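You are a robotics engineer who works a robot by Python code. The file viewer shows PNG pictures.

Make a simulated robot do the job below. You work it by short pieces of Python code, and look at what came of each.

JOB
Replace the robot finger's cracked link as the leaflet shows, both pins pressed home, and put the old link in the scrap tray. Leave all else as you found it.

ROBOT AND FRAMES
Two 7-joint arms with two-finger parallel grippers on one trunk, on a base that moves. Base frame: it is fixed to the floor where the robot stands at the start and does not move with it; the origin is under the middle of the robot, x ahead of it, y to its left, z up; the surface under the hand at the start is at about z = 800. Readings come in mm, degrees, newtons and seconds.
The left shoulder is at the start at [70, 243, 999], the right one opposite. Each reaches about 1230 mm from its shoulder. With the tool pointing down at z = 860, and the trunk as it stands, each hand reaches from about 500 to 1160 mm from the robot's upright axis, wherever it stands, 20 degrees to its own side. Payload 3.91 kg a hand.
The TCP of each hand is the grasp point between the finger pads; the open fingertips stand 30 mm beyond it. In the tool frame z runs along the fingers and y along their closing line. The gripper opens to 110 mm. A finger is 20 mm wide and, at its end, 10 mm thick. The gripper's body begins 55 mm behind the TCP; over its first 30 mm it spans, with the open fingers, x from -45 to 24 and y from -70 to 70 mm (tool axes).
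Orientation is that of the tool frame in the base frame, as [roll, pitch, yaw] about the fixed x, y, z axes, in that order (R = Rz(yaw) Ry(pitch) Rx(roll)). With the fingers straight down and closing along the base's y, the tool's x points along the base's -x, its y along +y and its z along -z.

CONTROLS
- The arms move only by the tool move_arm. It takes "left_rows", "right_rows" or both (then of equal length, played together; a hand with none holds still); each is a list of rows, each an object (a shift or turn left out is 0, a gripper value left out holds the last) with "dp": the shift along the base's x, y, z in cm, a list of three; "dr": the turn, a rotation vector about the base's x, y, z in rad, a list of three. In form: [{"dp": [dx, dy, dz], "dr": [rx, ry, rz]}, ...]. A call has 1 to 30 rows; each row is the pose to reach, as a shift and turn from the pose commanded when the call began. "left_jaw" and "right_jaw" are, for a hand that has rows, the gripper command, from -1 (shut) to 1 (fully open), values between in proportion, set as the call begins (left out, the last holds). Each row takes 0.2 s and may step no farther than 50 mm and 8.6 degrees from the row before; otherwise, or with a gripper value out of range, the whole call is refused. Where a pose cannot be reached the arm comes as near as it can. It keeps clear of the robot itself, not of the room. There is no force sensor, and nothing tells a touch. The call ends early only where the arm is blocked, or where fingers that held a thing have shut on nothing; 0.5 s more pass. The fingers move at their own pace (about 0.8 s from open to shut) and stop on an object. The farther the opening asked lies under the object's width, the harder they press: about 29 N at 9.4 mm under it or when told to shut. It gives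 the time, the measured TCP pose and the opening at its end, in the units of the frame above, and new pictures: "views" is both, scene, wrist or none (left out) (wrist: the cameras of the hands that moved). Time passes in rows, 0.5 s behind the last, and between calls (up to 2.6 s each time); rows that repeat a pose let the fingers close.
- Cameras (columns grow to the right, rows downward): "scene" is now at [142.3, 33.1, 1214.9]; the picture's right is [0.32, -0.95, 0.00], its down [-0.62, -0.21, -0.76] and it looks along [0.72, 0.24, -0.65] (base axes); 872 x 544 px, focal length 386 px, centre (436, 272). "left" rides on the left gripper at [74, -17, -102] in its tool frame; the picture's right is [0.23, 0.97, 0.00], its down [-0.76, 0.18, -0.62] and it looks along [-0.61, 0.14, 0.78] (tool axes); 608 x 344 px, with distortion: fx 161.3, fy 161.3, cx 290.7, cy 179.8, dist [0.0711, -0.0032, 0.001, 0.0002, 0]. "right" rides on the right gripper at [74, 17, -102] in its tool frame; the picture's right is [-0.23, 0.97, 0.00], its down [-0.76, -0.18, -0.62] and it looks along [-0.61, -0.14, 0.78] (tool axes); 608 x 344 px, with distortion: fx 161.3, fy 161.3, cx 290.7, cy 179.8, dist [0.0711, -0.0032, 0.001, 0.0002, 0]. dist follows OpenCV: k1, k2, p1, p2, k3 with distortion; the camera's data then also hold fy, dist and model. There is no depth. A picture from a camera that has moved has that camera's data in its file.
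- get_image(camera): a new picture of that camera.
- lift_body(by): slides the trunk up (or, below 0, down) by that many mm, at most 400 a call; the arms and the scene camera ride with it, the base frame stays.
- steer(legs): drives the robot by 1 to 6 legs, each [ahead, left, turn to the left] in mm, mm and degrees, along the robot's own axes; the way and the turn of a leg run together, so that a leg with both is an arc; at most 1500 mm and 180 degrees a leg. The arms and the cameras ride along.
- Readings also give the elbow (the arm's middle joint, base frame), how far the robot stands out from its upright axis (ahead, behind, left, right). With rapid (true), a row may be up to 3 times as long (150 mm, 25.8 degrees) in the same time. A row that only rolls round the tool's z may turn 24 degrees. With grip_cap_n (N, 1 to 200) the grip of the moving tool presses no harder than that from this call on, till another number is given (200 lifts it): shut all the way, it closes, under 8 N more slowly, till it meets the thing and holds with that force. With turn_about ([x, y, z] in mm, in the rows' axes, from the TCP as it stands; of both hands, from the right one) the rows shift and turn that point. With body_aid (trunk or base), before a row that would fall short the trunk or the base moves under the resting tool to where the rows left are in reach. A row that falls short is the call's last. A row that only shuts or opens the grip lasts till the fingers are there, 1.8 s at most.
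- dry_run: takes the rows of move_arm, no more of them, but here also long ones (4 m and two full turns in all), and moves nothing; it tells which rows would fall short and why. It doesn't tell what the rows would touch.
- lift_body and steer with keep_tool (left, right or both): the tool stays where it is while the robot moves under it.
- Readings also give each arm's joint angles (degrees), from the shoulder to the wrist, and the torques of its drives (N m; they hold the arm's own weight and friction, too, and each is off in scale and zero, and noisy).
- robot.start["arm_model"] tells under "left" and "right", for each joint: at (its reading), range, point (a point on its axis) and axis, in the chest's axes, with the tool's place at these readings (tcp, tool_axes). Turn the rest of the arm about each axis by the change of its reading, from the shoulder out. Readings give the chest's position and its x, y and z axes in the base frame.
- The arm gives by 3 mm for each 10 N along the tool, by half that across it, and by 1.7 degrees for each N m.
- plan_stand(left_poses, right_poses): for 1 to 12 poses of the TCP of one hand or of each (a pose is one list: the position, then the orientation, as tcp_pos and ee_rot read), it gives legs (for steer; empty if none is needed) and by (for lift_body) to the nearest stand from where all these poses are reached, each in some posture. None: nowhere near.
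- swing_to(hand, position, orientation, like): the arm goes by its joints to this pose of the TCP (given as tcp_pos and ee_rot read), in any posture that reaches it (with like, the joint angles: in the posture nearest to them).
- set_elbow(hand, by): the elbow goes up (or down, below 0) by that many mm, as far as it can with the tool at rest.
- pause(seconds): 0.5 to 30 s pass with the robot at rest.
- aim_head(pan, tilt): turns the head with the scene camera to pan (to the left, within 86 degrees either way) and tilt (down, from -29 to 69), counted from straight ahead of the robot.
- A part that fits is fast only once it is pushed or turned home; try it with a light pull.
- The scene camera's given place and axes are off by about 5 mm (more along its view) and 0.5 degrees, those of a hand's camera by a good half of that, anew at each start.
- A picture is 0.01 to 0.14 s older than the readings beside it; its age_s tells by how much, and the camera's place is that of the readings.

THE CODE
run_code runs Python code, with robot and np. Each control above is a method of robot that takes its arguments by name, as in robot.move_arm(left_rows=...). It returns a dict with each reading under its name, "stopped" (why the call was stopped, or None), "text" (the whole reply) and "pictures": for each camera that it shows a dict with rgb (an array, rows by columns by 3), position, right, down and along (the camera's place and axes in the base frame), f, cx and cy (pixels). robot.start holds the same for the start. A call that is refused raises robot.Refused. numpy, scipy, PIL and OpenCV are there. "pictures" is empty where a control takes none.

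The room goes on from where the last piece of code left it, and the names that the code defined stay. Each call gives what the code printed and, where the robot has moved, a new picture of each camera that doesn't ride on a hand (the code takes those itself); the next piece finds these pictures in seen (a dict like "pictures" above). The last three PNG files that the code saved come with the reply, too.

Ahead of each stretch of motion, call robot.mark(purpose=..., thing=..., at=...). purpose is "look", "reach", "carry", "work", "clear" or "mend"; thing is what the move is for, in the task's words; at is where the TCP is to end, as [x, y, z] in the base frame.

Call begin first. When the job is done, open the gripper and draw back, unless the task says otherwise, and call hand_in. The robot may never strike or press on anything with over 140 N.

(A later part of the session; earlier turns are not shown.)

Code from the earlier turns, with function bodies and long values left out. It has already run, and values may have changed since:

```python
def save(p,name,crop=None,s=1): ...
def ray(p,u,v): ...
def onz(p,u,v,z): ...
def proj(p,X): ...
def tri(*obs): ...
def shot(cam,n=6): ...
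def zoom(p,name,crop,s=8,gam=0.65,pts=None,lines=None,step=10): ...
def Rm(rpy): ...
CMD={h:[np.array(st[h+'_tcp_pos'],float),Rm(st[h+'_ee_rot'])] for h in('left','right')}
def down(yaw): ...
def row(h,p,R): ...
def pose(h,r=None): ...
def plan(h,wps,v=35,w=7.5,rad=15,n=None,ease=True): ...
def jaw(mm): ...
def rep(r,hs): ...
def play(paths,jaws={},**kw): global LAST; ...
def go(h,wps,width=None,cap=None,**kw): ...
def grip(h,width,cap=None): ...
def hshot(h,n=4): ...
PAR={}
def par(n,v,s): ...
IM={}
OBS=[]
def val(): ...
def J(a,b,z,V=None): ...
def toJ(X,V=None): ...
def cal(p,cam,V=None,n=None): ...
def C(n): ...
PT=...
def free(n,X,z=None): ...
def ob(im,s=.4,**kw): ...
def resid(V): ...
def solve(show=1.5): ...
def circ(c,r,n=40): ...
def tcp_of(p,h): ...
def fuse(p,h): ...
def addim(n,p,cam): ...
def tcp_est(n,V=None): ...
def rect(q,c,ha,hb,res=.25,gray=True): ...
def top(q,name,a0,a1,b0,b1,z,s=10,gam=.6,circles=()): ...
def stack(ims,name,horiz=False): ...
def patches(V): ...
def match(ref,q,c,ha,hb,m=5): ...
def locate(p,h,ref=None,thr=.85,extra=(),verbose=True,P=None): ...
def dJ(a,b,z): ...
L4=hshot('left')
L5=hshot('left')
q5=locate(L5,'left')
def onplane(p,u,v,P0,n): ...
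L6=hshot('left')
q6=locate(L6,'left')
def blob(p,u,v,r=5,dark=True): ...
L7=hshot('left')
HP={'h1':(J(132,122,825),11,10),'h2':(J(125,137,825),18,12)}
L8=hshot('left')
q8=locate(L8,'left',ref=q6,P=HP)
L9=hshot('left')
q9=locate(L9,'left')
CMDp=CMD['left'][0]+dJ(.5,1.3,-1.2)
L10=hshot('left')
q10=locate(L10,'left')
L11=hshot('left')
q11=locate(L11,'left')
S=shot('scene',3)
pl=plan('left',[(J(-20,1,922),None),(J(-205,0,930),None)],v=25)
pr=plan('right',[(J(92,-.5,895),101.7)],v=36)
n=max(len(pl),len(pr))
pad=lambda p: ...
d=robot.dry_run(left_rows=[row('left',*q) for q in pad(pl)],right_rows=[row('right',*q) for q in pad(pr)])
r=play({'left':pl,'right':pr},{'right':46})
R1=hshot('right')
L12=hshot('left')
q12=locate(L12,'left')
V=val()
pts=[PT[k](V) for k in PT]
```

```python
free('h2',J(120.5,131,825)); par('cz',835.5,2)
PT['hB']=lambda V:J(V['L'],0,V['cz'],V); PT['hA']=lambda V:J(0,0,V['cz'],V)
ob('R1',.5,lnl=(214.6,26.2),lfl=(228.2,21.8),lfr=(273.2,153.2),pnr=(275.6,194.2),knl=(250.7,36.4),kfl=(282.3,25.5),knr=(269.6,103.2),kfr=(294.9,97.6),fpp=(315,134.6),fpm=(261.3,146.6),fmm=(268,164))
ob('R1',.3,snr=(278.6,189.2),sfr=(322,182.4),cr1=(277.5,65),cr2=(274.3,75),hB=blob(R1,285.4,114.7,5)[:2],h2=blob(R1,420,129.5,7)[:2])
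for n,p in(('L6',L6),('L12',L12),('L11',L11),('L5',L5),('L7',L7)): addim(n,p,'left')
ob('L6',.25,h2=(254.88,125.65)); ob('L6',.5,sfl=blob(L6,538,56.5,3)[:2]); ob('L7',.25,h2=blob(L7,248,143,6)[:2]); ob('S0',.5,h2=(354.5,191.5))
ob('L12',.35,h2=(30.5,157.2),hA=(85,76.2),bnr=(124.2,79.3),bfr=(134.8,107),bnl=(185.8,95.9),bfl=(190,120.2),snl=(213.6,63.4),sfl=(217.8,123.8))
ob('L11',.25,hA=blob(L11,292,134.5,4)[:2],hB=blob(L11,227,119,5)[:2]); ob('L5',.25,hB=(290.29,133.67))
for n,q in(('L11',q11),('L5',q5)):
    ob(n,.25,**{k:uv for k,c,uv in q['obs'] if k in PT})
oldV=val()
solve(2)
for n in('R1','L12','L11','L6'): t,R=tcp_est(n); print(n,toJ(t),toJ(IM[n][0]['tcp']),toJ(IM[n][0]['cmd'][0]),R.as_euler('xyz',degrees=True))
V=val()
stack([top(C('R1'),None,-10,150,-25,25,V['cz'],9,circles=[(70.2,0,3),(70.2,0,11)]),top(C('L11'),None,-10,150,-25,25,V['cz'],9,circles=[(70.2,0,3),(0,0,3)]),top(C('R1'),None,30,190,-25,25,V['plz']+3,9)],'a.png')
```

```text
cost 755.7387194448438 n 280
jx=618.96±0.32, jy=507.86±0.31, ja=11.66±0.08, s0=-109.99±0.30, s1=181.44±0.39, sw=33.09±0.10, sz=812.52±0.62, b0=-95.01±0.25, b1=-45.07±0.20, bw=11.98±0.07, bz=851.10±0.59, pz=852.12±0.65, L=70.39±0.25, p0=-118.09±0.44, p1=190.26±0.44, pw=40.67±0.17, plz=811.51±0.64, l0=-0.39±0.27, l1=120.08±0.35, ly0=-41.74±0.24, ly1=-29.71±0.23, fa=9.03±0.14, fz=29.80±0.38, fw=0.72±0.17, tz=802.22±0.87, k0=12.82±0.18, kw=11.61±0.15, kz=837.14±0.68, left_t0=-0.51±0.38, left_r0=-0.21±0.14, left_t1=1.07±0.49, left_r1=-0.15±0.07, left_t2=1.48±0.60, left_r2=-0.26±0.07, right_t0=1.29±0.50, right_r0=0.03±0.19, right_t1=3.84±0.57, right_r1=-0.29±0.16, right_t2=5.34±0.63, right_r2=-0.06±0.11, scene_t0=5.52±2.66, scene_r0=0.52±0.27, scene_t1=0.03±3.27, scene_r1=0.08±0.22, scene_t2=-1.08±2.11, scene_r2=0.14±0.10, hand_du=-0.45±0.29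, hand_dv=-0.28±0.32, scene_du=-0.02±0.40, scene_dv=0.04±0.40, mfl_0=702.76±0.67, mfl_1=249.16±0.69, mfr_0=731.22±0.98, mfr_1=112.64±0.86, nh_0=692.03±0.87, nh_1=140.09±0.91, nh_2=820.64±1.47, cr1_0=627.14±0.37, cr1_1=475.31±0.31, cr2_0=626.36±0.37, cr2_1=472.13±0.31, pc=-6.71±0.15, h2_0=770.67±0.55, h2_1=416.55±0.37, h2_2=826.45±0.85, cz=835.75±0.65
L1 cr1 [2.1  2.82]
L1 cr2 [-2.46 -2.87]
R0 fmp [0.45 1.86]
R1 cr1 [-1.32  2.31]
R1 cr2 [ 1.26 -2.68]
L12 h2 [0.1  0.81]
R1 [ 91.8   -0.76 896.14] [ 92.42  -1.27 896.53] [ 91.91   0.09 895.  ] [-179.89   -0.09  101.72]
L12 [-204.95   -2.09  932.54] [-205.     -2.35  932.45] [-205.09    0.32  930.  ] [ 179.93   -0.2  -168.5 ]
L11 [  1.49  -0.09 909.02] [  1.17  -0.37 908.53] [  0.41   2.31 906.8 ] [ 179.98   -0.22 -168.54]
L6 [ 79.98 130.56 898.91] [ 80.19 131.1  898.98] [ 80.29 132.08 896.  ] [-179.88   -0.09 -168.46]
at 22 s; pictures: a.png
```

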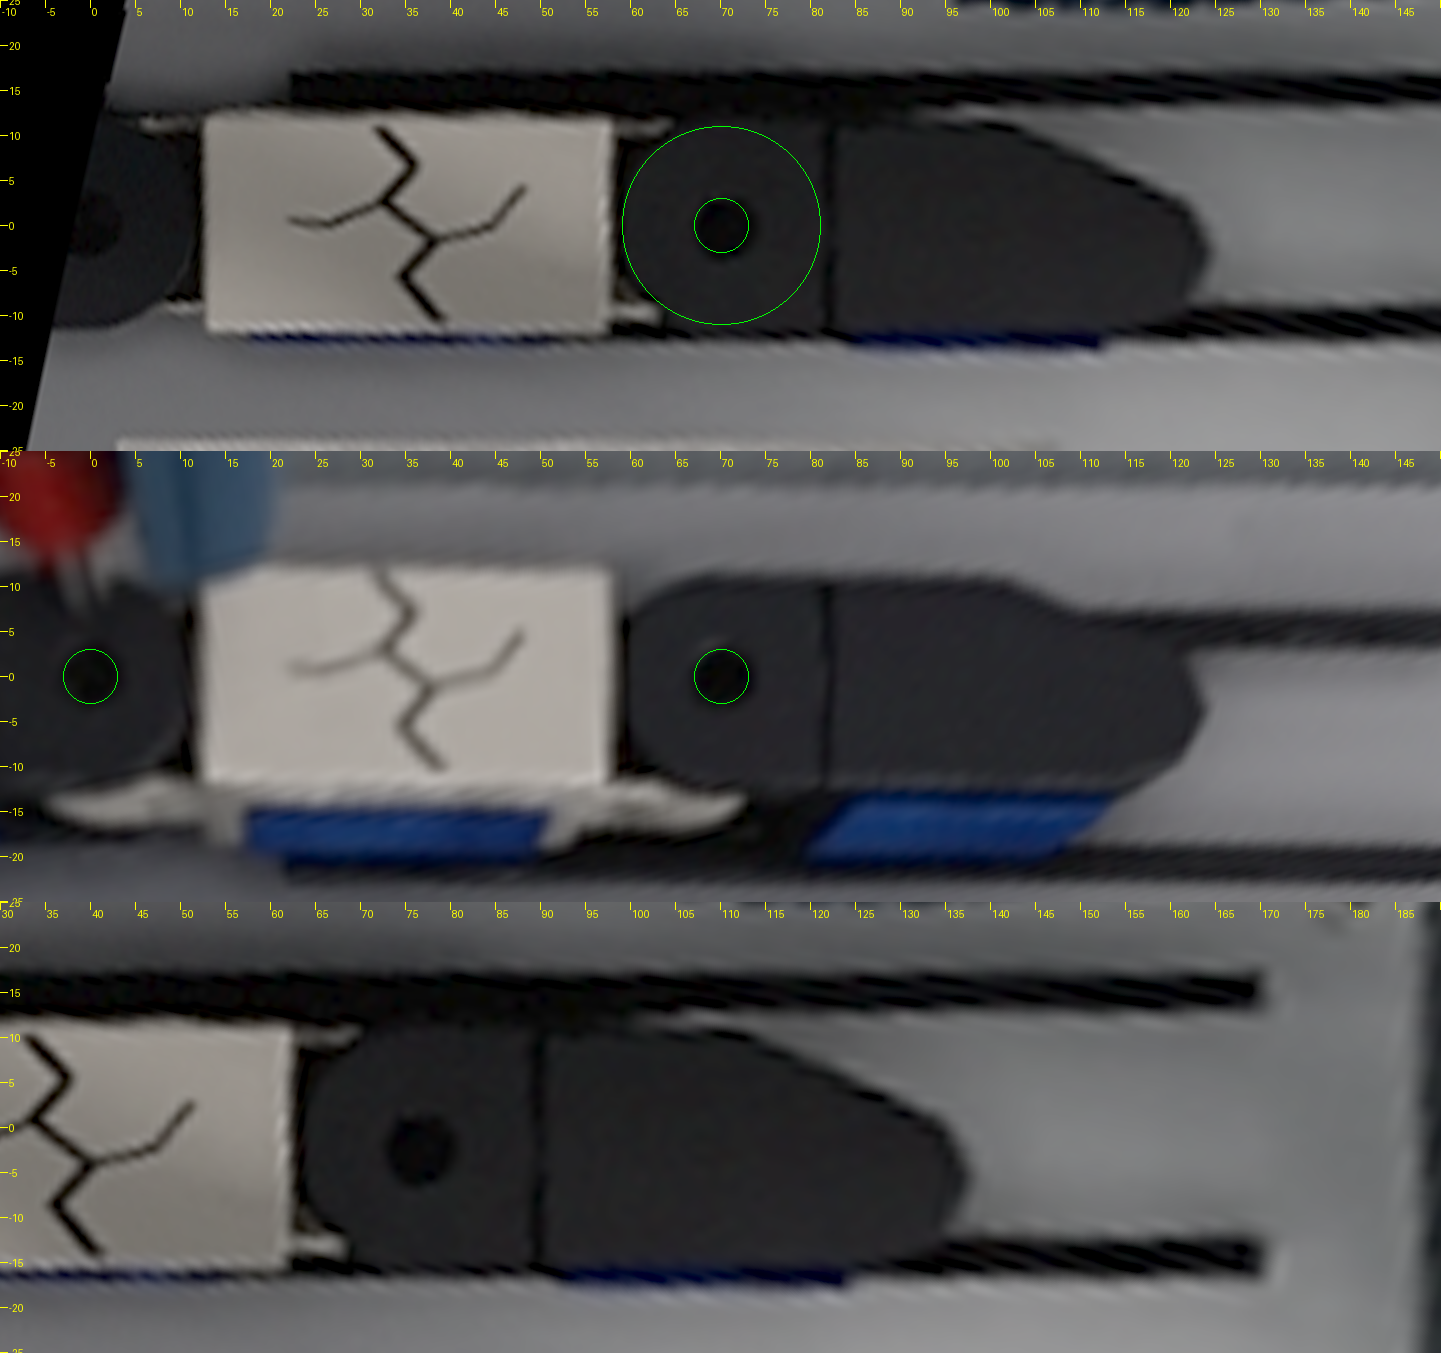

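```python
OBS[:]=[o for o in OBS if not(o[0]=='R1' and o[1] in('cr1','cr2'))]
ob('R1',.35,cr2=(277.5,65),cr1=(274.3,75))
solve(2)
for n in('R1','L12','L11','L6'): t,R=tcp_est(n); print(n,toJ(t),toJ(IM[n][0]['tcp']),toJ(IM[n][0]['cmd'][0]),R.as_euler('xyz',degrees=True))
V=val()
for nm,p in(('L4',L4),('L10',L10)): print(nm); locate(p,'left')
def rpatches():
    V=val(); z=V['plz']+.3; P={f'lab{i}':(J(a,-35.5,z),10,8.5) for i,a in enumerate((5,25,45,65,85))}
    P['snr']=(PT['snr'](V)+dJ(3,-2,0),10,9); P['h2']=(PT['h2'](V),9,9); P['rl1']=(J(169,-15,z+3),6,6);P['rl2']=(J(169,15,z+3),6,6)
    return P
def rloc(p,**k): return locate(p,'right',ref=C('R1'),P=rpatches(),**k)
t,R=tcp_est('R1')
r=go('right',[(CMD['right'][0]+J(93,-1,849.5)-t,None)],v=20)
R2=hshot('right'); r2=rloc(R2)
zoom(r2,'a.png',(190,10,390,220),6)
S=shot('scene',3); zoom(S,'c.png',(240,180,390,260),8)
```

```text
cost 160.67461125504505 n 280
jx=618.95±0.32, jy=507.86±0.31, ja=11.66±0.08, s0=-109.97±0.30, s1=181.43±0.39, sw=33.09±0.10, sz=812.51±0.62, b0=-95.00±0.25, b1=-45.06±0.20, bw=11.98±0.07, bz=851.07±0.59, pz=852.10±0.65, L=70.39±0.25, p0=-118.07±0.44, p1=190.25±0.44, pw=40.67±0.17, plz=811.49±0.64, l0=-0.43±0.27, l1=120.07±0.35, ly0=-41.75±0.24, ly1=-29.72±0.23, fa=9.03±0.14, fz=29.81±0.38, fw=0.72±0.17, tz=802.21±0.87, k0=12.81±0.18, kw=11.61±0.15, kz=837.11±0.69, left_t0=-0.47±0.38, left_r0=-0.19±0.14, left_t1=1.10±0.49, left_r1=-0.15±0.07, left_t2=1.52±0.60, left_r2=-0.26±0.07, right_t0=1.37±0.51, right_r0=0.06±0.19, right_t1=3.93±0.57, right_r1=-0.31±0.16, right_t2=5.32±0.63, right_r2=-0.07±0.11, scene_t0=5.44±2.66, scene_r0=0.52±0.27, scene_t1=0.04±3.27, scene_r1=0.08±0.22, scene_t2=-1.08±2.11, scene_r2=0.14±0.10, hand_du=-0.42±0.29, hand_dv=-0.29±0.32, scene_du=-0.02±0.40, scene_dv=0.04±0.40,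 mfl_0=702.71±0.67, mfl_1=249.18±0.69, mfr_0=731.15±0.98, mfr_1=112.62±0.86, nh_0=691.96±0.87, nh_1=140.08±0.91, nh_2=820.65±1.47, cr1_0=625.07±0.38, cr1_1=470.76±0.32, cr2_0=628.35±0.38, cr2_1=476.66±0.32, pc=-6.72±0.15, h2_0=770.68±0.55, h2_1=416.54±0.37, h2_2=826.44±0.85, cz=835.75±0.65
L1 cr1 [-0.51 -0.13]
R0 fmp [0.44 1.85]
L12 h2 [0.1  0.83]
R1 [ 91.82  -0.75 896.19] [ 92.42  -1.26 896.53] [ 91.91   0.1  895.  ] [-179.89   -0.09  101.72]
L12 [-204.95   -2.08  932.54] [-205.     -2.34  932.45] [-205.09    0.33  930.  ] [ 179.93   -0.2  -168.5 ]
L11 [  1.49  -0.09 909.  ] [  1.17  -0.36 908.53] [  0.41   2.32 906.8 ] [ 179.98   -0.22 -168.54]
L6 [ 79.99 130.57 898.91] [ 80.18 131.12 898.98] [ 80.29 132.09 896.  ] [-179.88   -0.09 -168.46]
L4
located ['lab0', 'lab1', 'lab2', 'lab3', 'lab4', 'bnr', 'bfr', 'bnl', 'bfl', 'snr', 'sfr'] rms 0.08 corr [ 0.88  0.06  0.4   0.04  0.01 -0.05] 
  tcpJ [ 69.95   0.01 868.24] cmdJ [ 70.01   1.7  865.2 ] rpy [-179.91   -0.04 -168.47]
L10
located ['lab0', 'lab1', 'lab2', 'lab3', 'lab4', 'bnr', 'bfr', 'bnl', 'bfl', 'snr', 'sfr'] rms 0.15 corr [-0.03 -0.31  0.06 -0.16 -0.05  0.05] 
  tcpJ [ -0.12   0.06 868.36] cmdJ [  0.41   2.32 866.8 ] rpy [ 179.98   -0.31 -168.55]
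right t 22.8 tcp [636.1 417.4 848.2] err [-1.52  0.75 -0.11] rot err [-0.02  0.1   0.  ] w 45.4 stop None
   q [97.7, -12.5, -93.0, 77.2, -82.0, 86.7, -12.4] tau [46.23, 5.5, 18.35, -2.89, 0.52, 0.37, -0.58] chest [9.0, 6.9, 998.8]
located ['lab1', 'lab2', 'lab3', 'h2'] rms 0.08 corr [-0.   -0.75  0.85 -0.    0.    0.04] 
  tcpJ [ 93.65  -1.45 849.89] cmdJ [ 93.09  -0.15 848.31] rpy [-179.86    0.01  101.69]
at 23 s; pictures: scene, a.png, c.png
```

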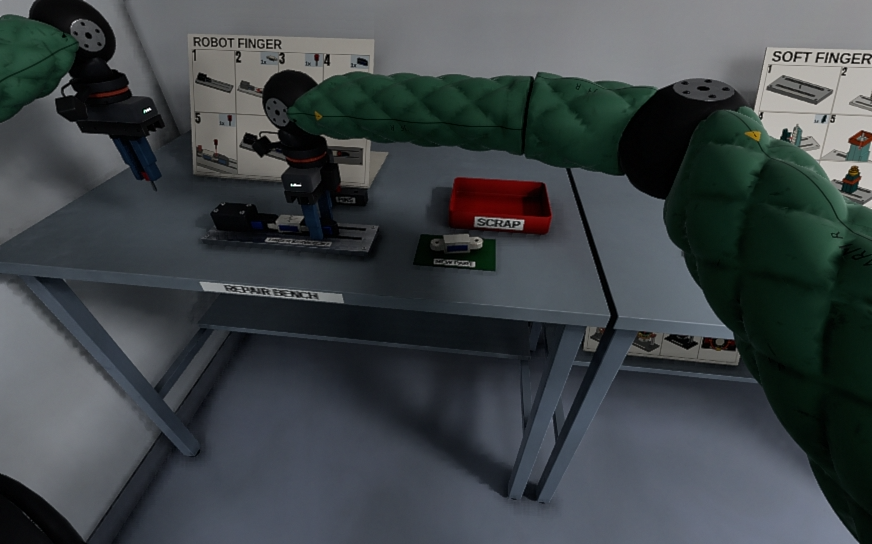

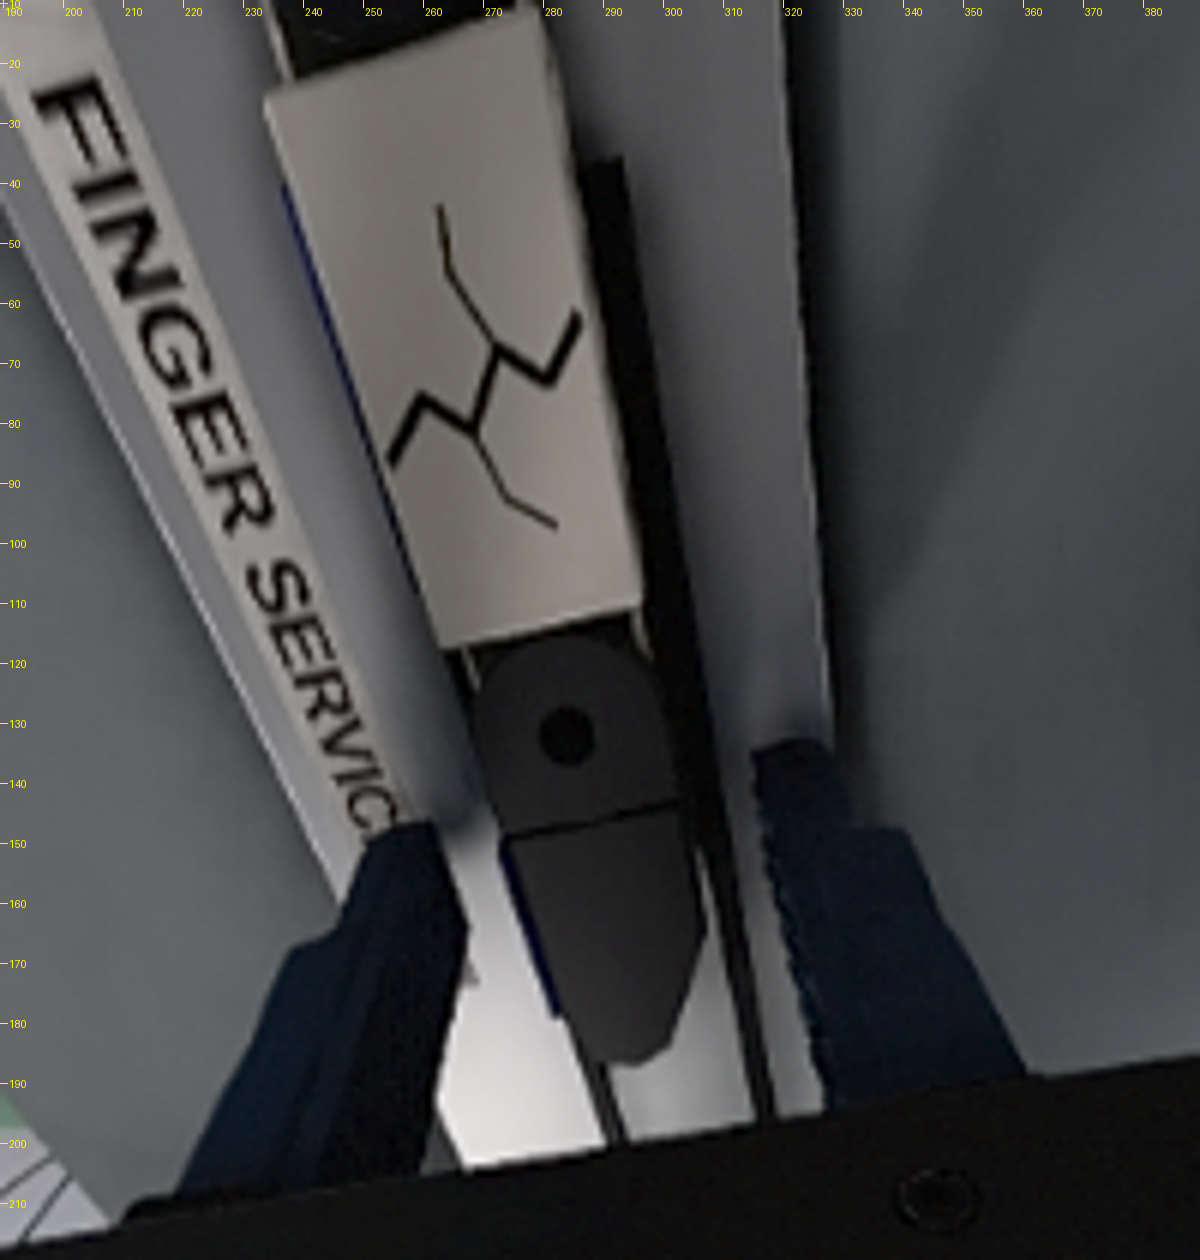

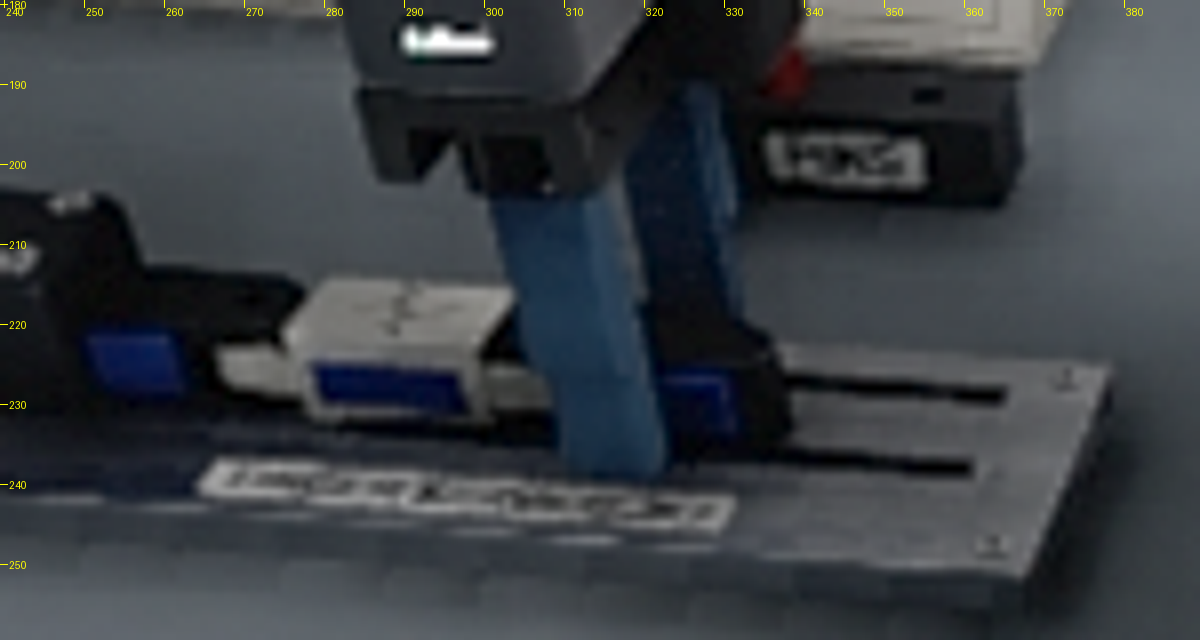

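```python
addim('R2',R2,'right')
ob('R2',.4,cr2=(272.3,67),cr1=(268.3,81.2),hB=blob(R2,283.8,132,7)[:2],h2=[o[2] for o in r2['obs'] if o[0]=='h2'][0])
ob('R2',.7,knl=(233.2,24.8),knr=(263,117.6),kfr=(296.8,110.3)); ob('R2',.5,pnr=(266.7,204.5))
solve(2)
t,R=tcp_est('R2'); print(toJ(t))
r=play({'right':[(CMD['right'][0]+dJ(0,.5,0),CMD['right'][1])]},{'right':0},grip_cap_n=18)
R3=hshot('right'); r3=rloc(R3)
print('hole',toJ(onz(r3,*blob(R3,283.8,132,7)[:2],PAR['cz'][0])))
zoom(r3,'a.png',(190,10,390,220),5)
```

```text
cost 741.4181488348256 n 296
jx=619.14±0.28, jy=508.27±0.29, ja=11.52±0.08, s0=-109.98±0.30, s1=181.74±0.39, sw=33.20±0.10, sz=812.07±0.59, b0=-94.98±0.24, b1=-44.94±0.19, bw=12.01±0.07, bz=850.62±0.57, pz=851.51±0.62, L=70.66±0.25, p0=-118.24±0.43, p1=190.09±0.43, pw=41.15±0.17, plz=810.44±0.61, l0=-0.04±0.26, l1=120.54±0.35, ly0=-41.77±0.24, ly1=-29.71±0.23, fa=9.11±0.14, fz=29.72±0.38, fw=0.77±0.16, tz=800.39±0.86, k0=12.85±0.17, kw=11.60±0.13, kz=836.61±0.64, left_t0=-0.76±0.37, left_r0=-0.27±0.14, left_t1=0.32±0.49, left_r1=-0.18±0.07, left_t2=1.86±0.56, left_r2=-0.17±0.07, right_t0=1.39±0.47, right_r0=-0.89±0.18, right_t1=1.26±0.54, right_r1=-0.37±0.15, right_t2=4.14±0.57, right_r2=-0.41±0.10, scene_t0=3.51±2.65, scene_r0=0.59±0.27, scene_t1=1.82±3.26, scene_r1=0.25±0.22, scene_t2=-2.67±2.09, scene_r2=0.22±0.10, hand_du=-0.87±0.29, hand_dv=-0.86±0.31, scene_du=0.01±0.40, scene_dv=0.04±0.40, mfl_0=703.78±0.65, mfl_1=248.16±0.67, mfr_0=733.42±0.97, mfr_1=112.22±0.86, nh_0=693.63±0.86, nh_1=139.73±0.90, nh_2=818.48±1.48, cr1_0=625.24±0.32, cr1_1=470.78±0.28, cr2_0=628.42±0.32, cr2_1=477.06±0.28, pc=-6.61±0.15, h2_0=770.84±0.52, h2_1=417.09±0.35, h2_2=826.67±0.80, cz=835.58±0.61
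L0 pfr [ 1.28 -0.3 ]
L0 fmm [0.06 1.  ]
L1 cr1 [-0.68 -0.18]
R0 fmm [-0.19 -1.12]
R0 fmp [0.12 2.26]
R1 pnr [-0.71 -1.76]
R1 fmm [-0.01 -1.04]
R1 snr [-0.34 -0.65]
R1 sfr [-0.33 -0.88]
L12 h2 [0.03 0.97]
R2 hB [-0.1  -0.99]
R2 h2 [-1.   -0.42]
R2 pnr [5.35 8.68]
[ 94.55  -1.23 850.85]
right t 24.1 tcp [637.2 416.  848.3] err [-0.91 -0.75 -0.01] rot err [-0.12  0.08 -0.1 ] w 25.8 stop None
   q [97.7, -12.5, -93.0, 77.1, -82.0, 86.8, -12.5] tau [46.36, 6.24, 18.6, -3.65, 0.36, 0.33, -0.64] chest [8.9, 7.0, 998.8]
located ['lab1', 'lab2', 'h2'] rms 0.08 corr [-0.5   0.41  0.28  0.   -0.01 -0.02] 
  tcpJ [ 93.84  -0.25 849.23] cmdJ [ 93.46   0.32 848.31] rpy [-179.96    0.13  101.61]
hole [ 69.47  -0.17 835.58]
at 24 s; pictures: scene, a.png
```

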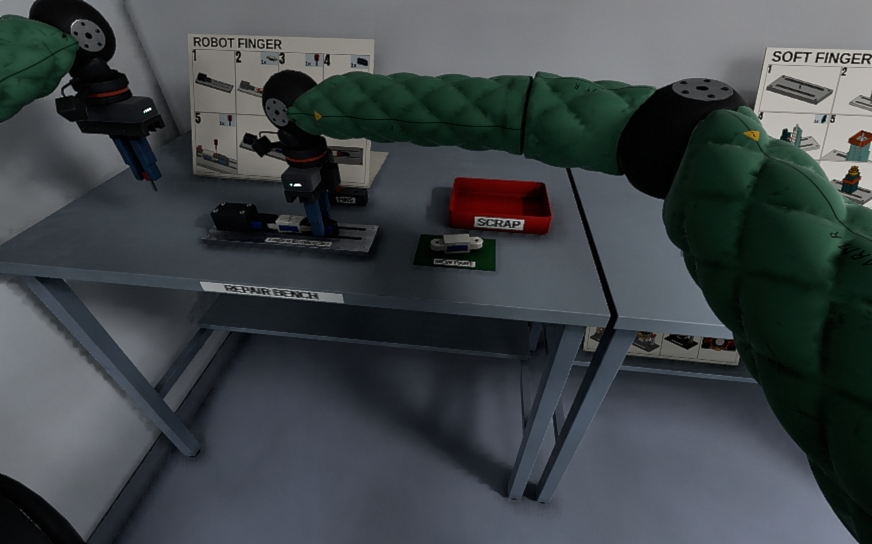

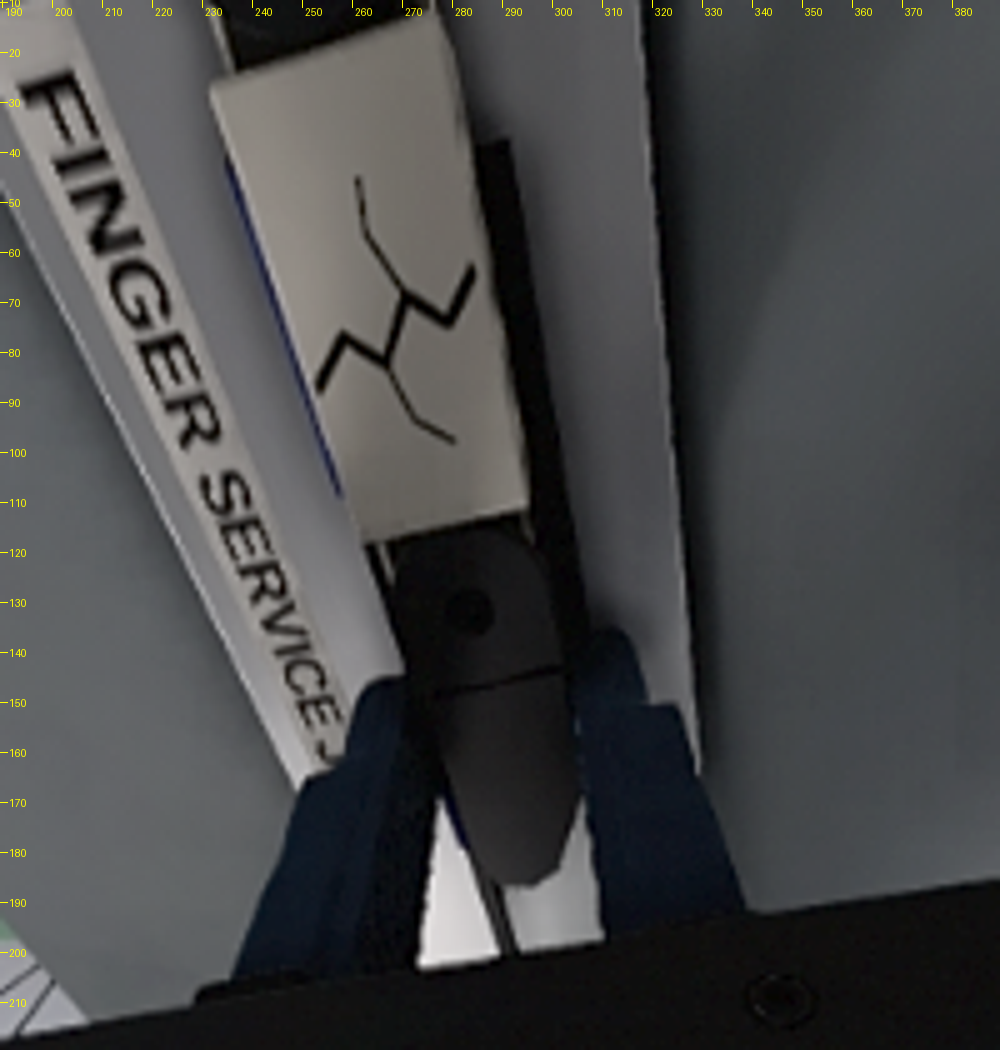

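```python
OBS[:]=[o for o in OBS if not(o[0]=='R2' and o[1]=='pnr') and not(o[0]=='R0' and o[1]=='fmp')]
solve(2)
def rpatches():
    V=val(); z=V['plz']+.3; P={f'lab{i}':(J(a,-35.5,z),9,8) for i,a in enumerate((16,30,45,60,75))}
    P['h2']=(PT['h2'](V),9,9); P['rl0']=(J(22,18,z+3),5,3.5)
    return P
def rloc(p,**k): return locate(p,'right',ref=C('R2'),P=rpatches(),**k)
r3=rloc(R3); print('hole',toJ(onz(r3,*blob(R3,283.8,132,7)[:2],PAR['cz'][0])))
robot.mark(purpose='work',thing='fingertip',at=list(J(149.5,-1,849.5)))
r=go('right',[(CMD['right'][0]+dJ(56,0,0.3),None)],v=14)
R4=hshot('right'); r4=rloc(R4)
print('hole',toJ(onz(r4,*blob(R4,283.8,132,7)[:2],PAR['cz'][0])))
zoom(r4,'a.png',(150,0,450,220),4)
top(r4,'b.png',50,200,-45,30,PAR['cz'][0]-7,9)
S=shot('scene',3); zoom(S,'c.png',(240,180,390,260),8)
```

```text
cost 156.02731632007374 n 292
jx=619.02±0.28, jy=508.16±0.29, ja=11.67±0.08, s0=-109.96±0.30, s1=181.56±0.39, sw=33.10±0.10, sz=812.06±0.59, b0=-94.97±0.24, b1=-45.02±0.19, bw=11.99±0.07, bz=850.64±0.57, pz=851.66±0.63, L=70.46±0.25, p0=-118.05±0.43, p1=190.37±0.43, pw=40.67±0.17, plz=811.07±0.61, l0=-0.30±0.26, l1=120.18±0.35, ly0=-41.81±0.24, ly1=-29.77±0.23, fa=9.24±0.15, fz=29.76±0.38, fw=0.64±0.16, tz=801.69±0.86, k0=12.86±0.17, kw=11.55±0.13, kz=836.56±0.65, left_t0=-0.50±0.37, left_r0=-0.18±0.14, left_t1=1.07±0.49, left_r1=-0.13±0.07, left_t2=1.88±0.56, left_r2=-0.26±0.07, right_t0=1.24±0.48, right_r0=0.02±0.19, right_t1=3.57±0.57, right_r1=-0.27±0.15, right_t2=5.48±0.59, right_r2=-0.17±0.11, scene_t0=5.27±2.65, scene_r0=0.46±0.27, scene_t1=-0.41±3.26, scene_r1=0.09±0.22, scene_t2=-1.20±2.10, scene_r2=0.15±0.10, hand_du=-0.47±0.29, hand_dv=-0.26±0.32, scene_du=-0.02±0.40, scene_dv=0.03±0.40, mfl_0=702.67±0.66, mfl_1=249.34±0.67, mfr_0=731.17±0.97, mfr_1=112.65±0.86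, nh_0=691.90±0.86, nh_1=140.04±0.91, nh_2=820.28±1.46, cr1_0=625.19±0.32, cr1_1=470.77±0.28, cr2_0=628.36±0.32, cr2_1=477.00±0.28, pc=-6.73±0.15, h2_0=770.91±0.52, h2_1=416.72±0.35, h2_2=825.68±0.81, cz=835.35±0.62
L0 fmm [0.21 1.08]
L1 cr1 [-0.68 -0.2 ]
L12 h2 [0.18 0.8 ]
located ['lab0', 'lab1', 'lab2', 'lab3', 'lab4', 'h2', 'rl0'] rms 0.05 corr [-0.62  0.64  0.69  0.   -0.01  0.02] 
  tcpJ [ 93.51  -0.43 849.64] cmdJ [ 93.38   0.21 848.31] rpy [-179.95    0.13  101.65]
hole [ 69.58  -0.51 835.35]
right t 25.6 tcp [647.3 362.5 849.8] err [-2.14  0.59  1.19] rot err [-0.12  0.08 -0.1 ] w 25.7 stop None
   q [97.8, -6.6, -93.2, 83.3, -82.2, 86.5, -12.2] tau [47.45, 4.84, 19.27, -3.09, 0.7, 0.5, -0.54] chest [6.6, 5.9, 998.8]
located ['lab3', 'lab4', 'h2'] rms 0.09 corr [ 0.24  0.71 -0.04 -0.    0.    0.08] 
  tcpJ [148.36  -0.78 849.73] cmdJ [149.38   0.21 848.61] rpy [-179.94    0.1   101.67]
hole [124.32  -0.83 835.35]
at 26 s; pictures: scene, a.png, b.png, c.png
```

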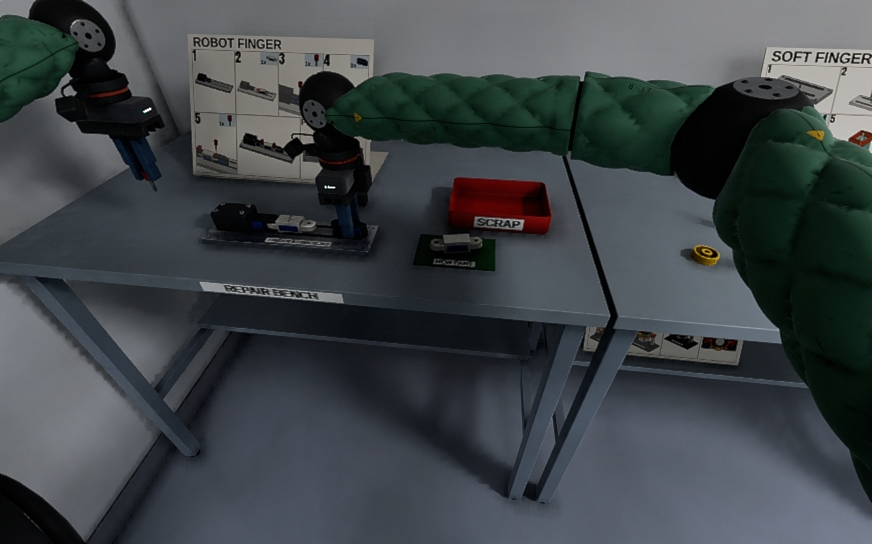

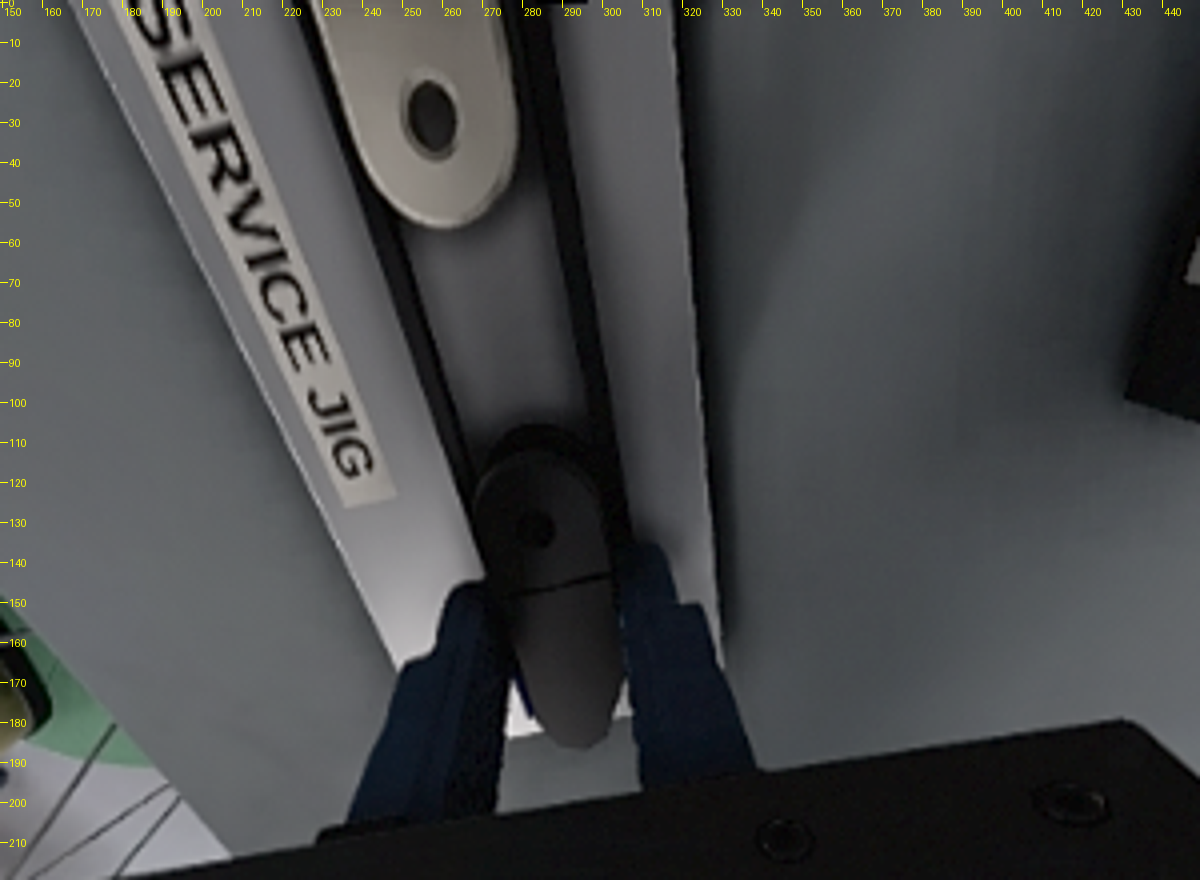

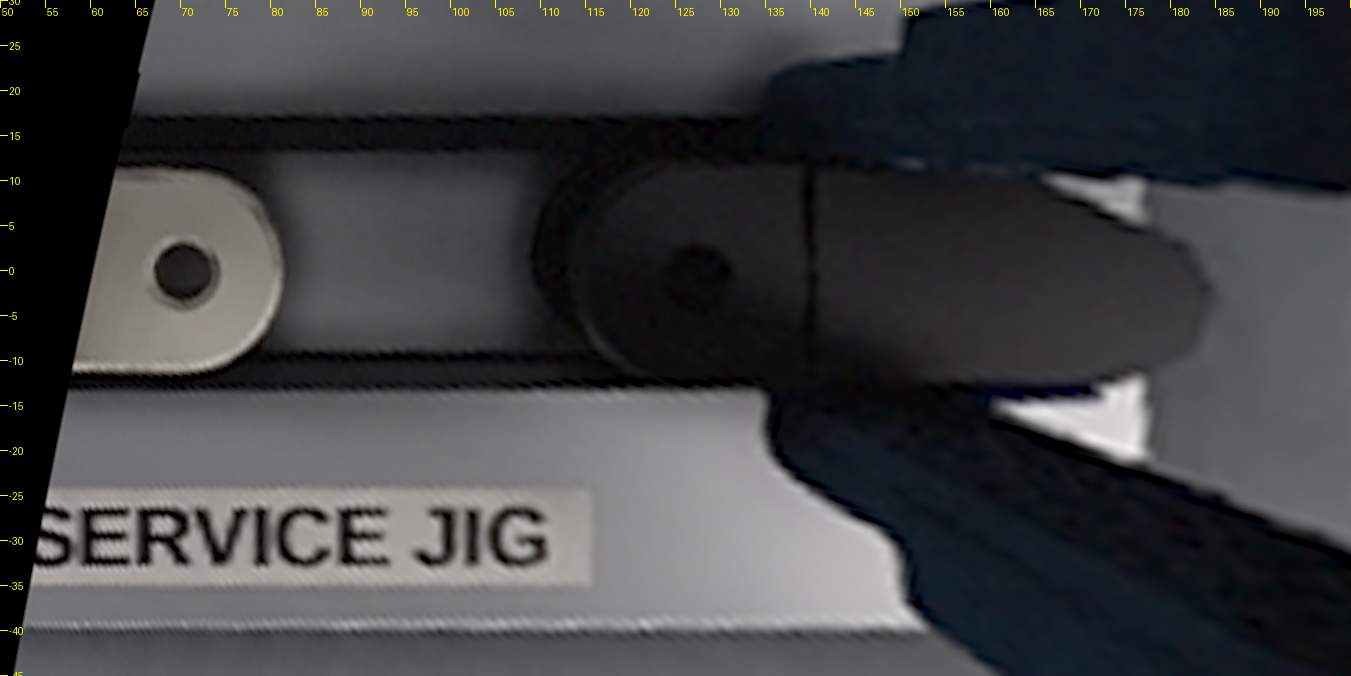

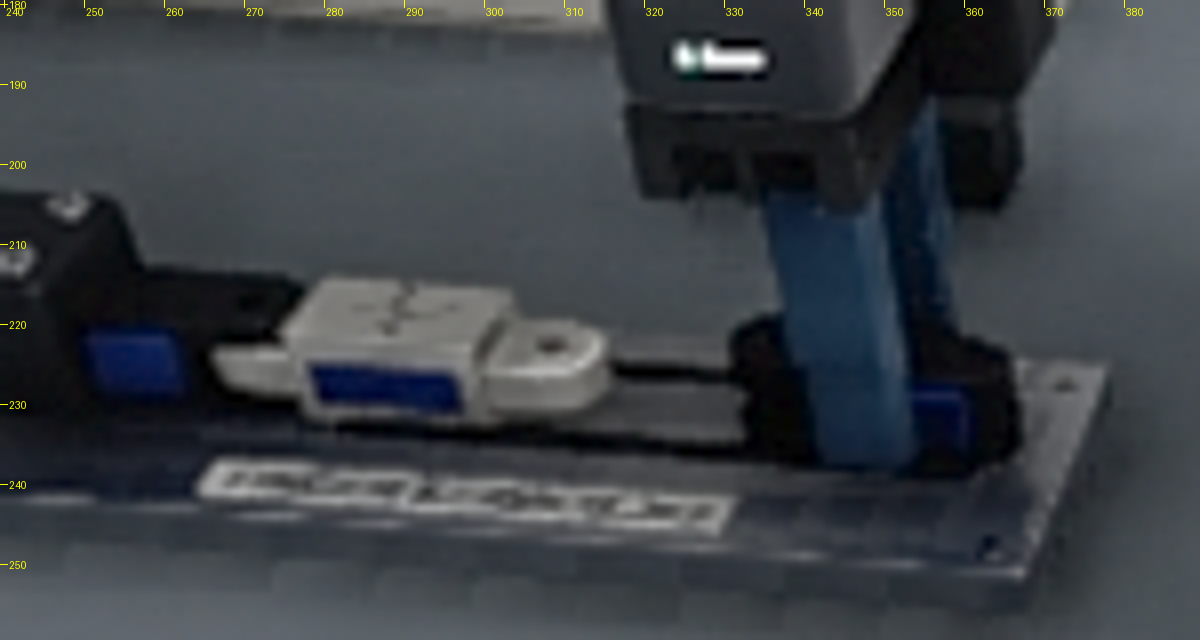

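```python
TIPCMD=list(CMD['right'])
robot.mark(purpose='clear',thing='fingertip',at=list(J(148.4,-.8,849.7)))
r=grip('right',44)
R5=hshot('right'); r5=rloc(R5); print('hole',toJ(onz(r5,*blob(R5,283.8,132,7)[:2],PAR['cz'][0])))
robot.mark(purpose='reach',thing='cracked link',at=list(J(35.2,-.5,849.7)))
r=go('right',[(J(34.8,.3,848.4),None)],v=30)
R6=hshot('right'); r6=rloc(R6)
zoom(r6,'a.png',(150,0,450,220),4)
top(r6,'b.png',-50,110,-45,30,PAR['cz'][0],9,circles=[(0,0,3),(0,0,11)])
```

```text
right t 26.4 tcp [647.7 362.9 849.4] err [-1.74  0.99  0.79] rot err [-0.14  0.18 -0.1 ] w 43.4 stop None
   q [97.8, -6.7, -93.3, 83.1, -82.2, 86.6, -12.3] tau [48.19, 4.85, 19.42, -3.35, 0.49, 0.36, -0.58] chest [6.6, 6.1, 998.8]
located ['lab4', 'h2'] rms 0.09 corr [ 0.9  -0.59 -0.04 -0.01 -0.    0.08] 
  tcpJ [149.62  -0.33 849.15] cmdJ [149.38   0.21 848.61] rpy [-179.84    0.16  101.69]
hole [125.82   0.16 835.35]
right t 28.0 tcp [625.5 473.9 848.5] err [-0.85 -0.24  0.1 ] rot err [-0.24  0.16 -0.1 ] w 43.4 stop None
   q [97.6, -19.0, -92.8, 69.4, -81.7, 87.4, -13.6] tau [45.71, 7.51, 17.59, -2.49, 0.53, 0.36, -0.46] chest [8.9, 7.5, 997.8]
located ['lab0', 'rl0'] rms 0.62 corr [-0.08 -0.03  0.37  0.   -0.01 -0.03] 
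  tcpJ [ 35.78  -0.25 850.37] cmdJ [ 34.8   0.3 848.4] rpy [-179.81    0.19  101.58]
at 28 s; pictures: scene, a.png, b.png
```

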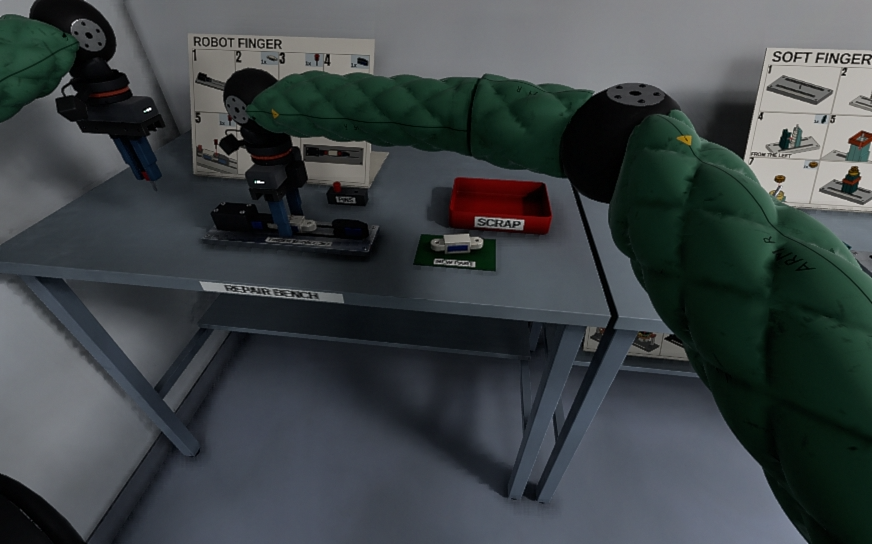

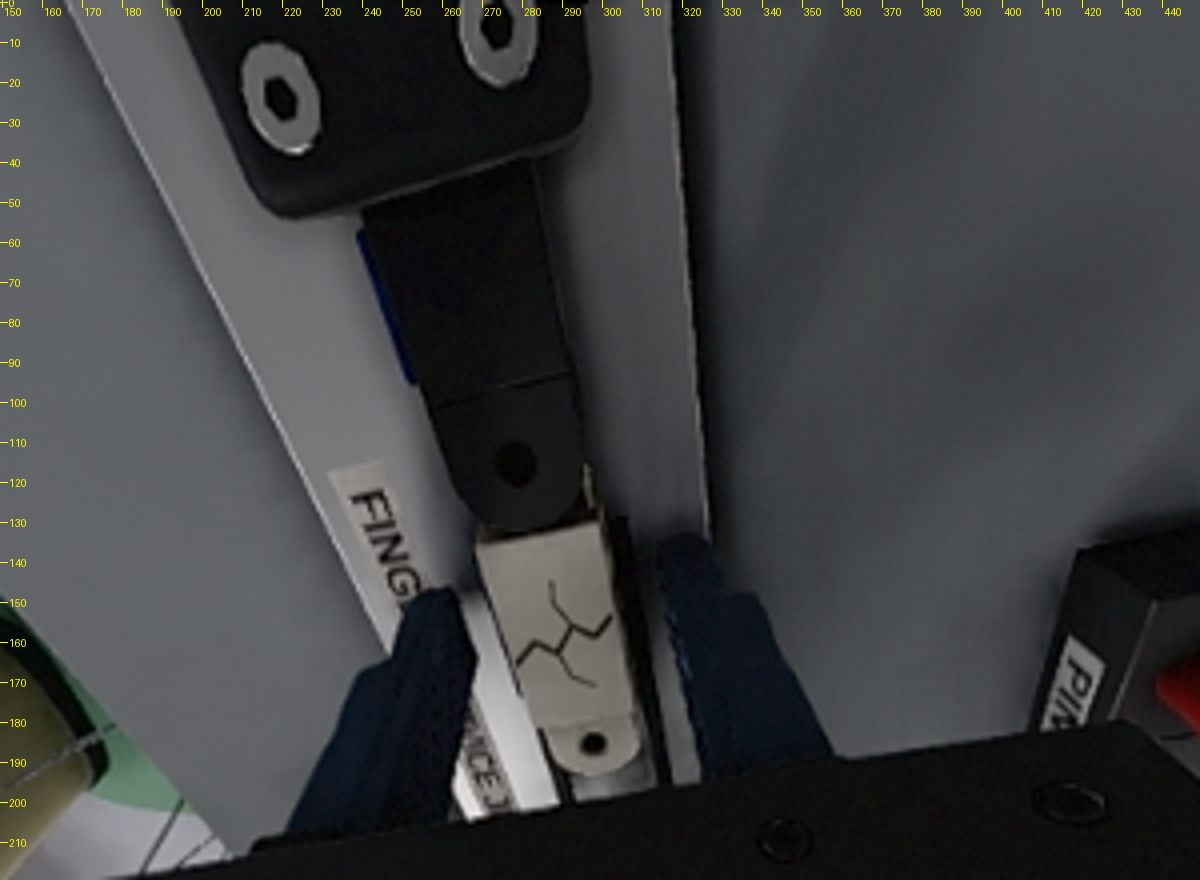

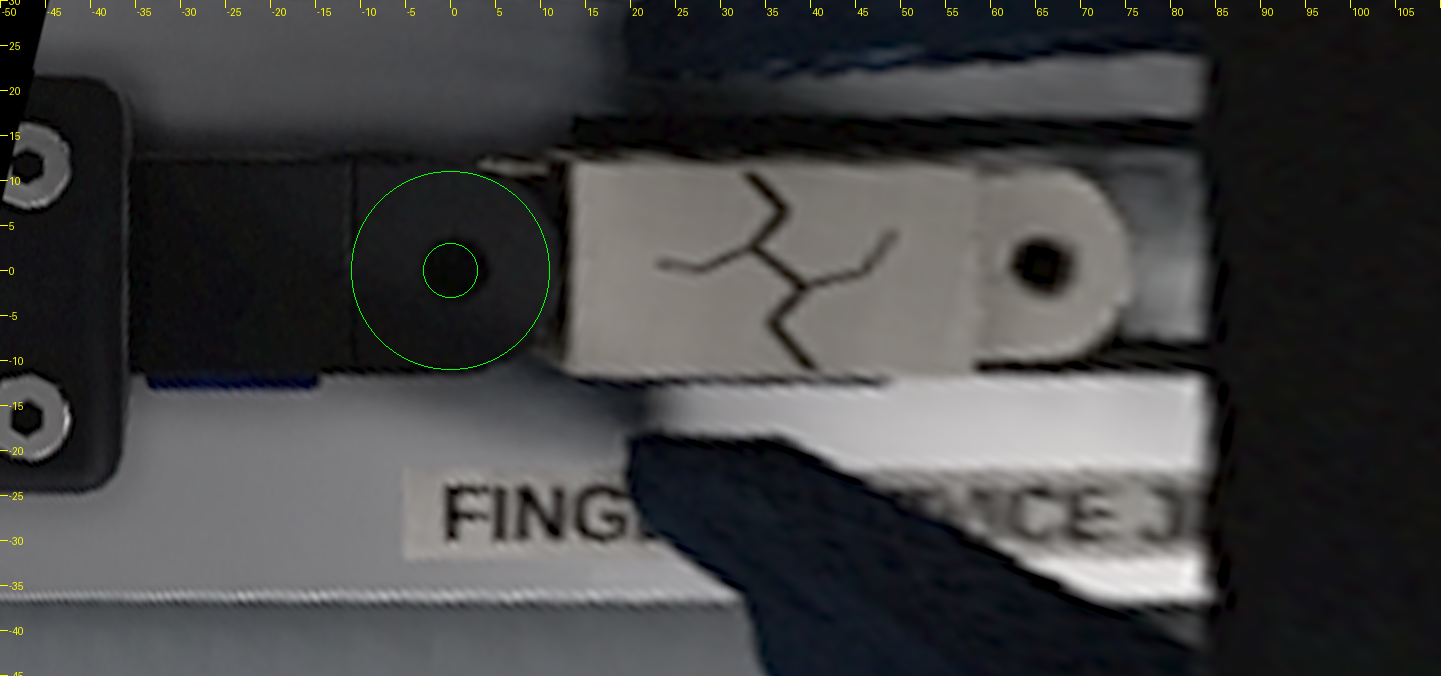

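```python
addim('R6',R6,'right')
ob('R6',.35,hA=blob(R6,278.3,115.5,8)[:2],bnr=(219.5,23.8),bfr=(273.8,6),cr2=(292,156),cr1=(288.8,162.5)); ob('R6',.5,lnl=(231.2,117.5),lfl=(244.3,114.2))
solve(2); t,R=tcp_est('R6'); print(toJ(t))
V=val()
for z in (832,836,840): print(z,[toJ(onz(C('S0'),u,v,z)) for u,v in((447.5,209.5),(549.5,216),(543,182),(453.5,177))])
print([toJ(onz(C('S0'),u,v,V['tz'])) for u,v in((452,227.5),(542,233.7))],[toJ(onz(C('S0'),u,v,804)) for u,v in((456,191),(535,196.5))])
print('new link holes',toJ(onz(C('S0'),435,241.8,820)),toJ(PT['nh'](V)))
def bpatches():
    V=val(); return {'F':(J(5,-35.5,V['plz']+.3),10,8.5),'hA':(PT['hA'](V),6,6),'bnr':(PT['bnr'](V),5,5),'pad':(J(-15,-13,V['cz']-3),5,4),'G':(J(14,-35.5,V['plz']+.3),7,8)}
def bloc(p,**k): return locate(p,'right',ref=C('R6'),P=bpatches(),**k)
r=grip('right',0,cap=20)
R7=hshot('right'); r7=bloc(R7); LINKCMD=list(CMD['right'])
assert 20<r['right_gripper_width']<28
robot.mark(purpose='work',thing='cracked link',at=list(J(62.5,0,850)))
r=go('right',[(CMD['right'][0]+dJ(27.5,0,0.2),None)],v=10)
R8=hshot('right'); r8=bloc(R8)
stack([top(q,None,-30,130,-35,25,V['cz']-6,9,circles=[(0,0,3),(0,0,11)]) for q in(r7,r8)],'b.png')
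S=shot('scene',3); zoom(S,'c.png',(240,180,390,260),8)
```

```text
cost 168.76545315992334 n 306
jx=619.00±0.26, jy=508.15±0.27, ja=11.64±0.08, s0=-109.94±0.29, s1=181.53±0.38, sw=33.11±0.10, sz=812.12±0.58, b0=-94.97±0.23, b1=-45.02±0.17, bw=12.00±0.06, bz=850.67±0.55, pz=851.75±0.61, L=70.46±0.23, p0=-117.93±0.42, p1=190.26±0.43, pw=40.67±0.17, plz=811.30±0.58, l0=-0.07±0.21, l1=120.12±0.34, ly0=-41.78±0.22, ly1=-29.83±0.21, fa=9.24±0.15, fz=29.77±0.38, fw=0.62±0.16, tz=802.01±0.85, k0=12.91±0.15, kw=11.54±0.13, kz=836.69±0.60, left_t0=-0.48±0.37, left_r0=-0.20±0.14, left_t1=0.97±0.48, left_r1=-0.15±0.07, left_t2=1.85±0.55, left_r2=-0.25±0.07, right_t0=0.80±0.43, right_r0=0.03±0.18, right_t1=3.52±0.54, right_r1=-0.12±0.14, right_t2=5.63±0.54, right_r2=-0.15±0.10, scene_t0=5.14±2.64, scene_r0=0.48±0.27, scene_t1=-0.24±3.25, scene_r1=0.09±0.22, scene_t2=-0.76±2.09, scene_r2=0.15±0.10, hand_du=-0.51±0.27, hand_dv=-0.29±0.30, scene_du=-0.02±0.40, scene_dv=0.03±0.40, mfl_0=702.41±0.64, mfl_1=249.55±0.66, mfr_0=731.06±0.96, mfr_1=112.89±0.85, nh_0=691.82±0.85, nh_1=140.24±0.90, nh_2=820.42±1.46, cr1_0=625.14±0.29, cr1_1=470.75±0.27, cr2_0=628.20±0.29, cr2_1=476.95±0.26, pc=-6.68±0.14, h2_0=770.82±0.51, h2_1=416.81±0.35, h2_2=825.91±0.79, cz=835.46±0.59
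L0 fmm [0.25 1.1 ]
L1 cr1 [-0.67 -0.19]
L12 h2 [0.21 0.83]
[ 35.76  -0.03 849.87]
832 [array([319.42,  72.97, 832.  ]), array([509.88,  72.97, 832.  ]), array([510.02, 209.03, 832.  ]), array([319.14, 209.02, 832.  ])]
836 [array([319.99,  66.35, 836.  ]), array([508.46,  66.34, 836.  ]), array([508.6 , 200.99, 836.  ]), array([319.72, 200.98, 836.  ])]
840 [array([320.56,  59.72, 840.  ]), array([507.05,  59.71, 840.  ]), array([507.19, 192.94, 840.  ]), array([320.29, 192.93, 840.  ])]
[array([330.2 ,  57.79, 802.01]), array([500.09,  57.5 , 802.01])] [array([326.35, 199.07, 804.  ]), array([496.88, 195.43, 804.  ])]
new link holes [306.57 -17.48 820.  ] [375.03  -2.89 820.42]
right t 29.2 tcp [625.  473.5 849. ] err [-1.35 -0.64  0.6 ] rot err [-0.27 -0.16  0.1 ] w 25.4 stop None
   q [97.7, -19.0, -92.8, 69.7, -81.9, 87.3, -13.5] tau [42.88, 7.68, 16.71, -3.17, 0.33, 0.51, -0.72] chest [8.6, 7.4, 997.8]
located ['F', 'bnr', 'pad', 'G'] rms 0.06 corr [ 0.45 -0.05  0.51 -0.   -0.01  0.01] 
  tcpJ [ 35.54  -0.32 850.16] cmdJ [ 34.79   0.34 848.4 ] rpy [179.94   0.31 101.76]
right t 30.5 tcp [631.6 447.4 849.8] err [-0.3   0.19  1.2 ] rot err [-0.25 -0.26  0.1 ] w 25.4 stop None
   q [97.7, -15.9, -92.9, 73.4, -82.1, 87.1, -12.9] tau [43.71, 6.14, 17.15, -3.3, 0.62, 0.73, -0.59] chest [8.8, 7.1, 997.8]
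located ['F', 'pad', 'G'] rms 0.05 corr [-0.24  0.13 -0.37  0.   -0.   -0.  ] 
  tcpJ [ 62.35  -0.38 850.29] cmdJ [ 62.29   0.34 848.6 ] rpy [179.81   0.29 101.75]
at 31 s; pictures: scene, b.png, c.png
```

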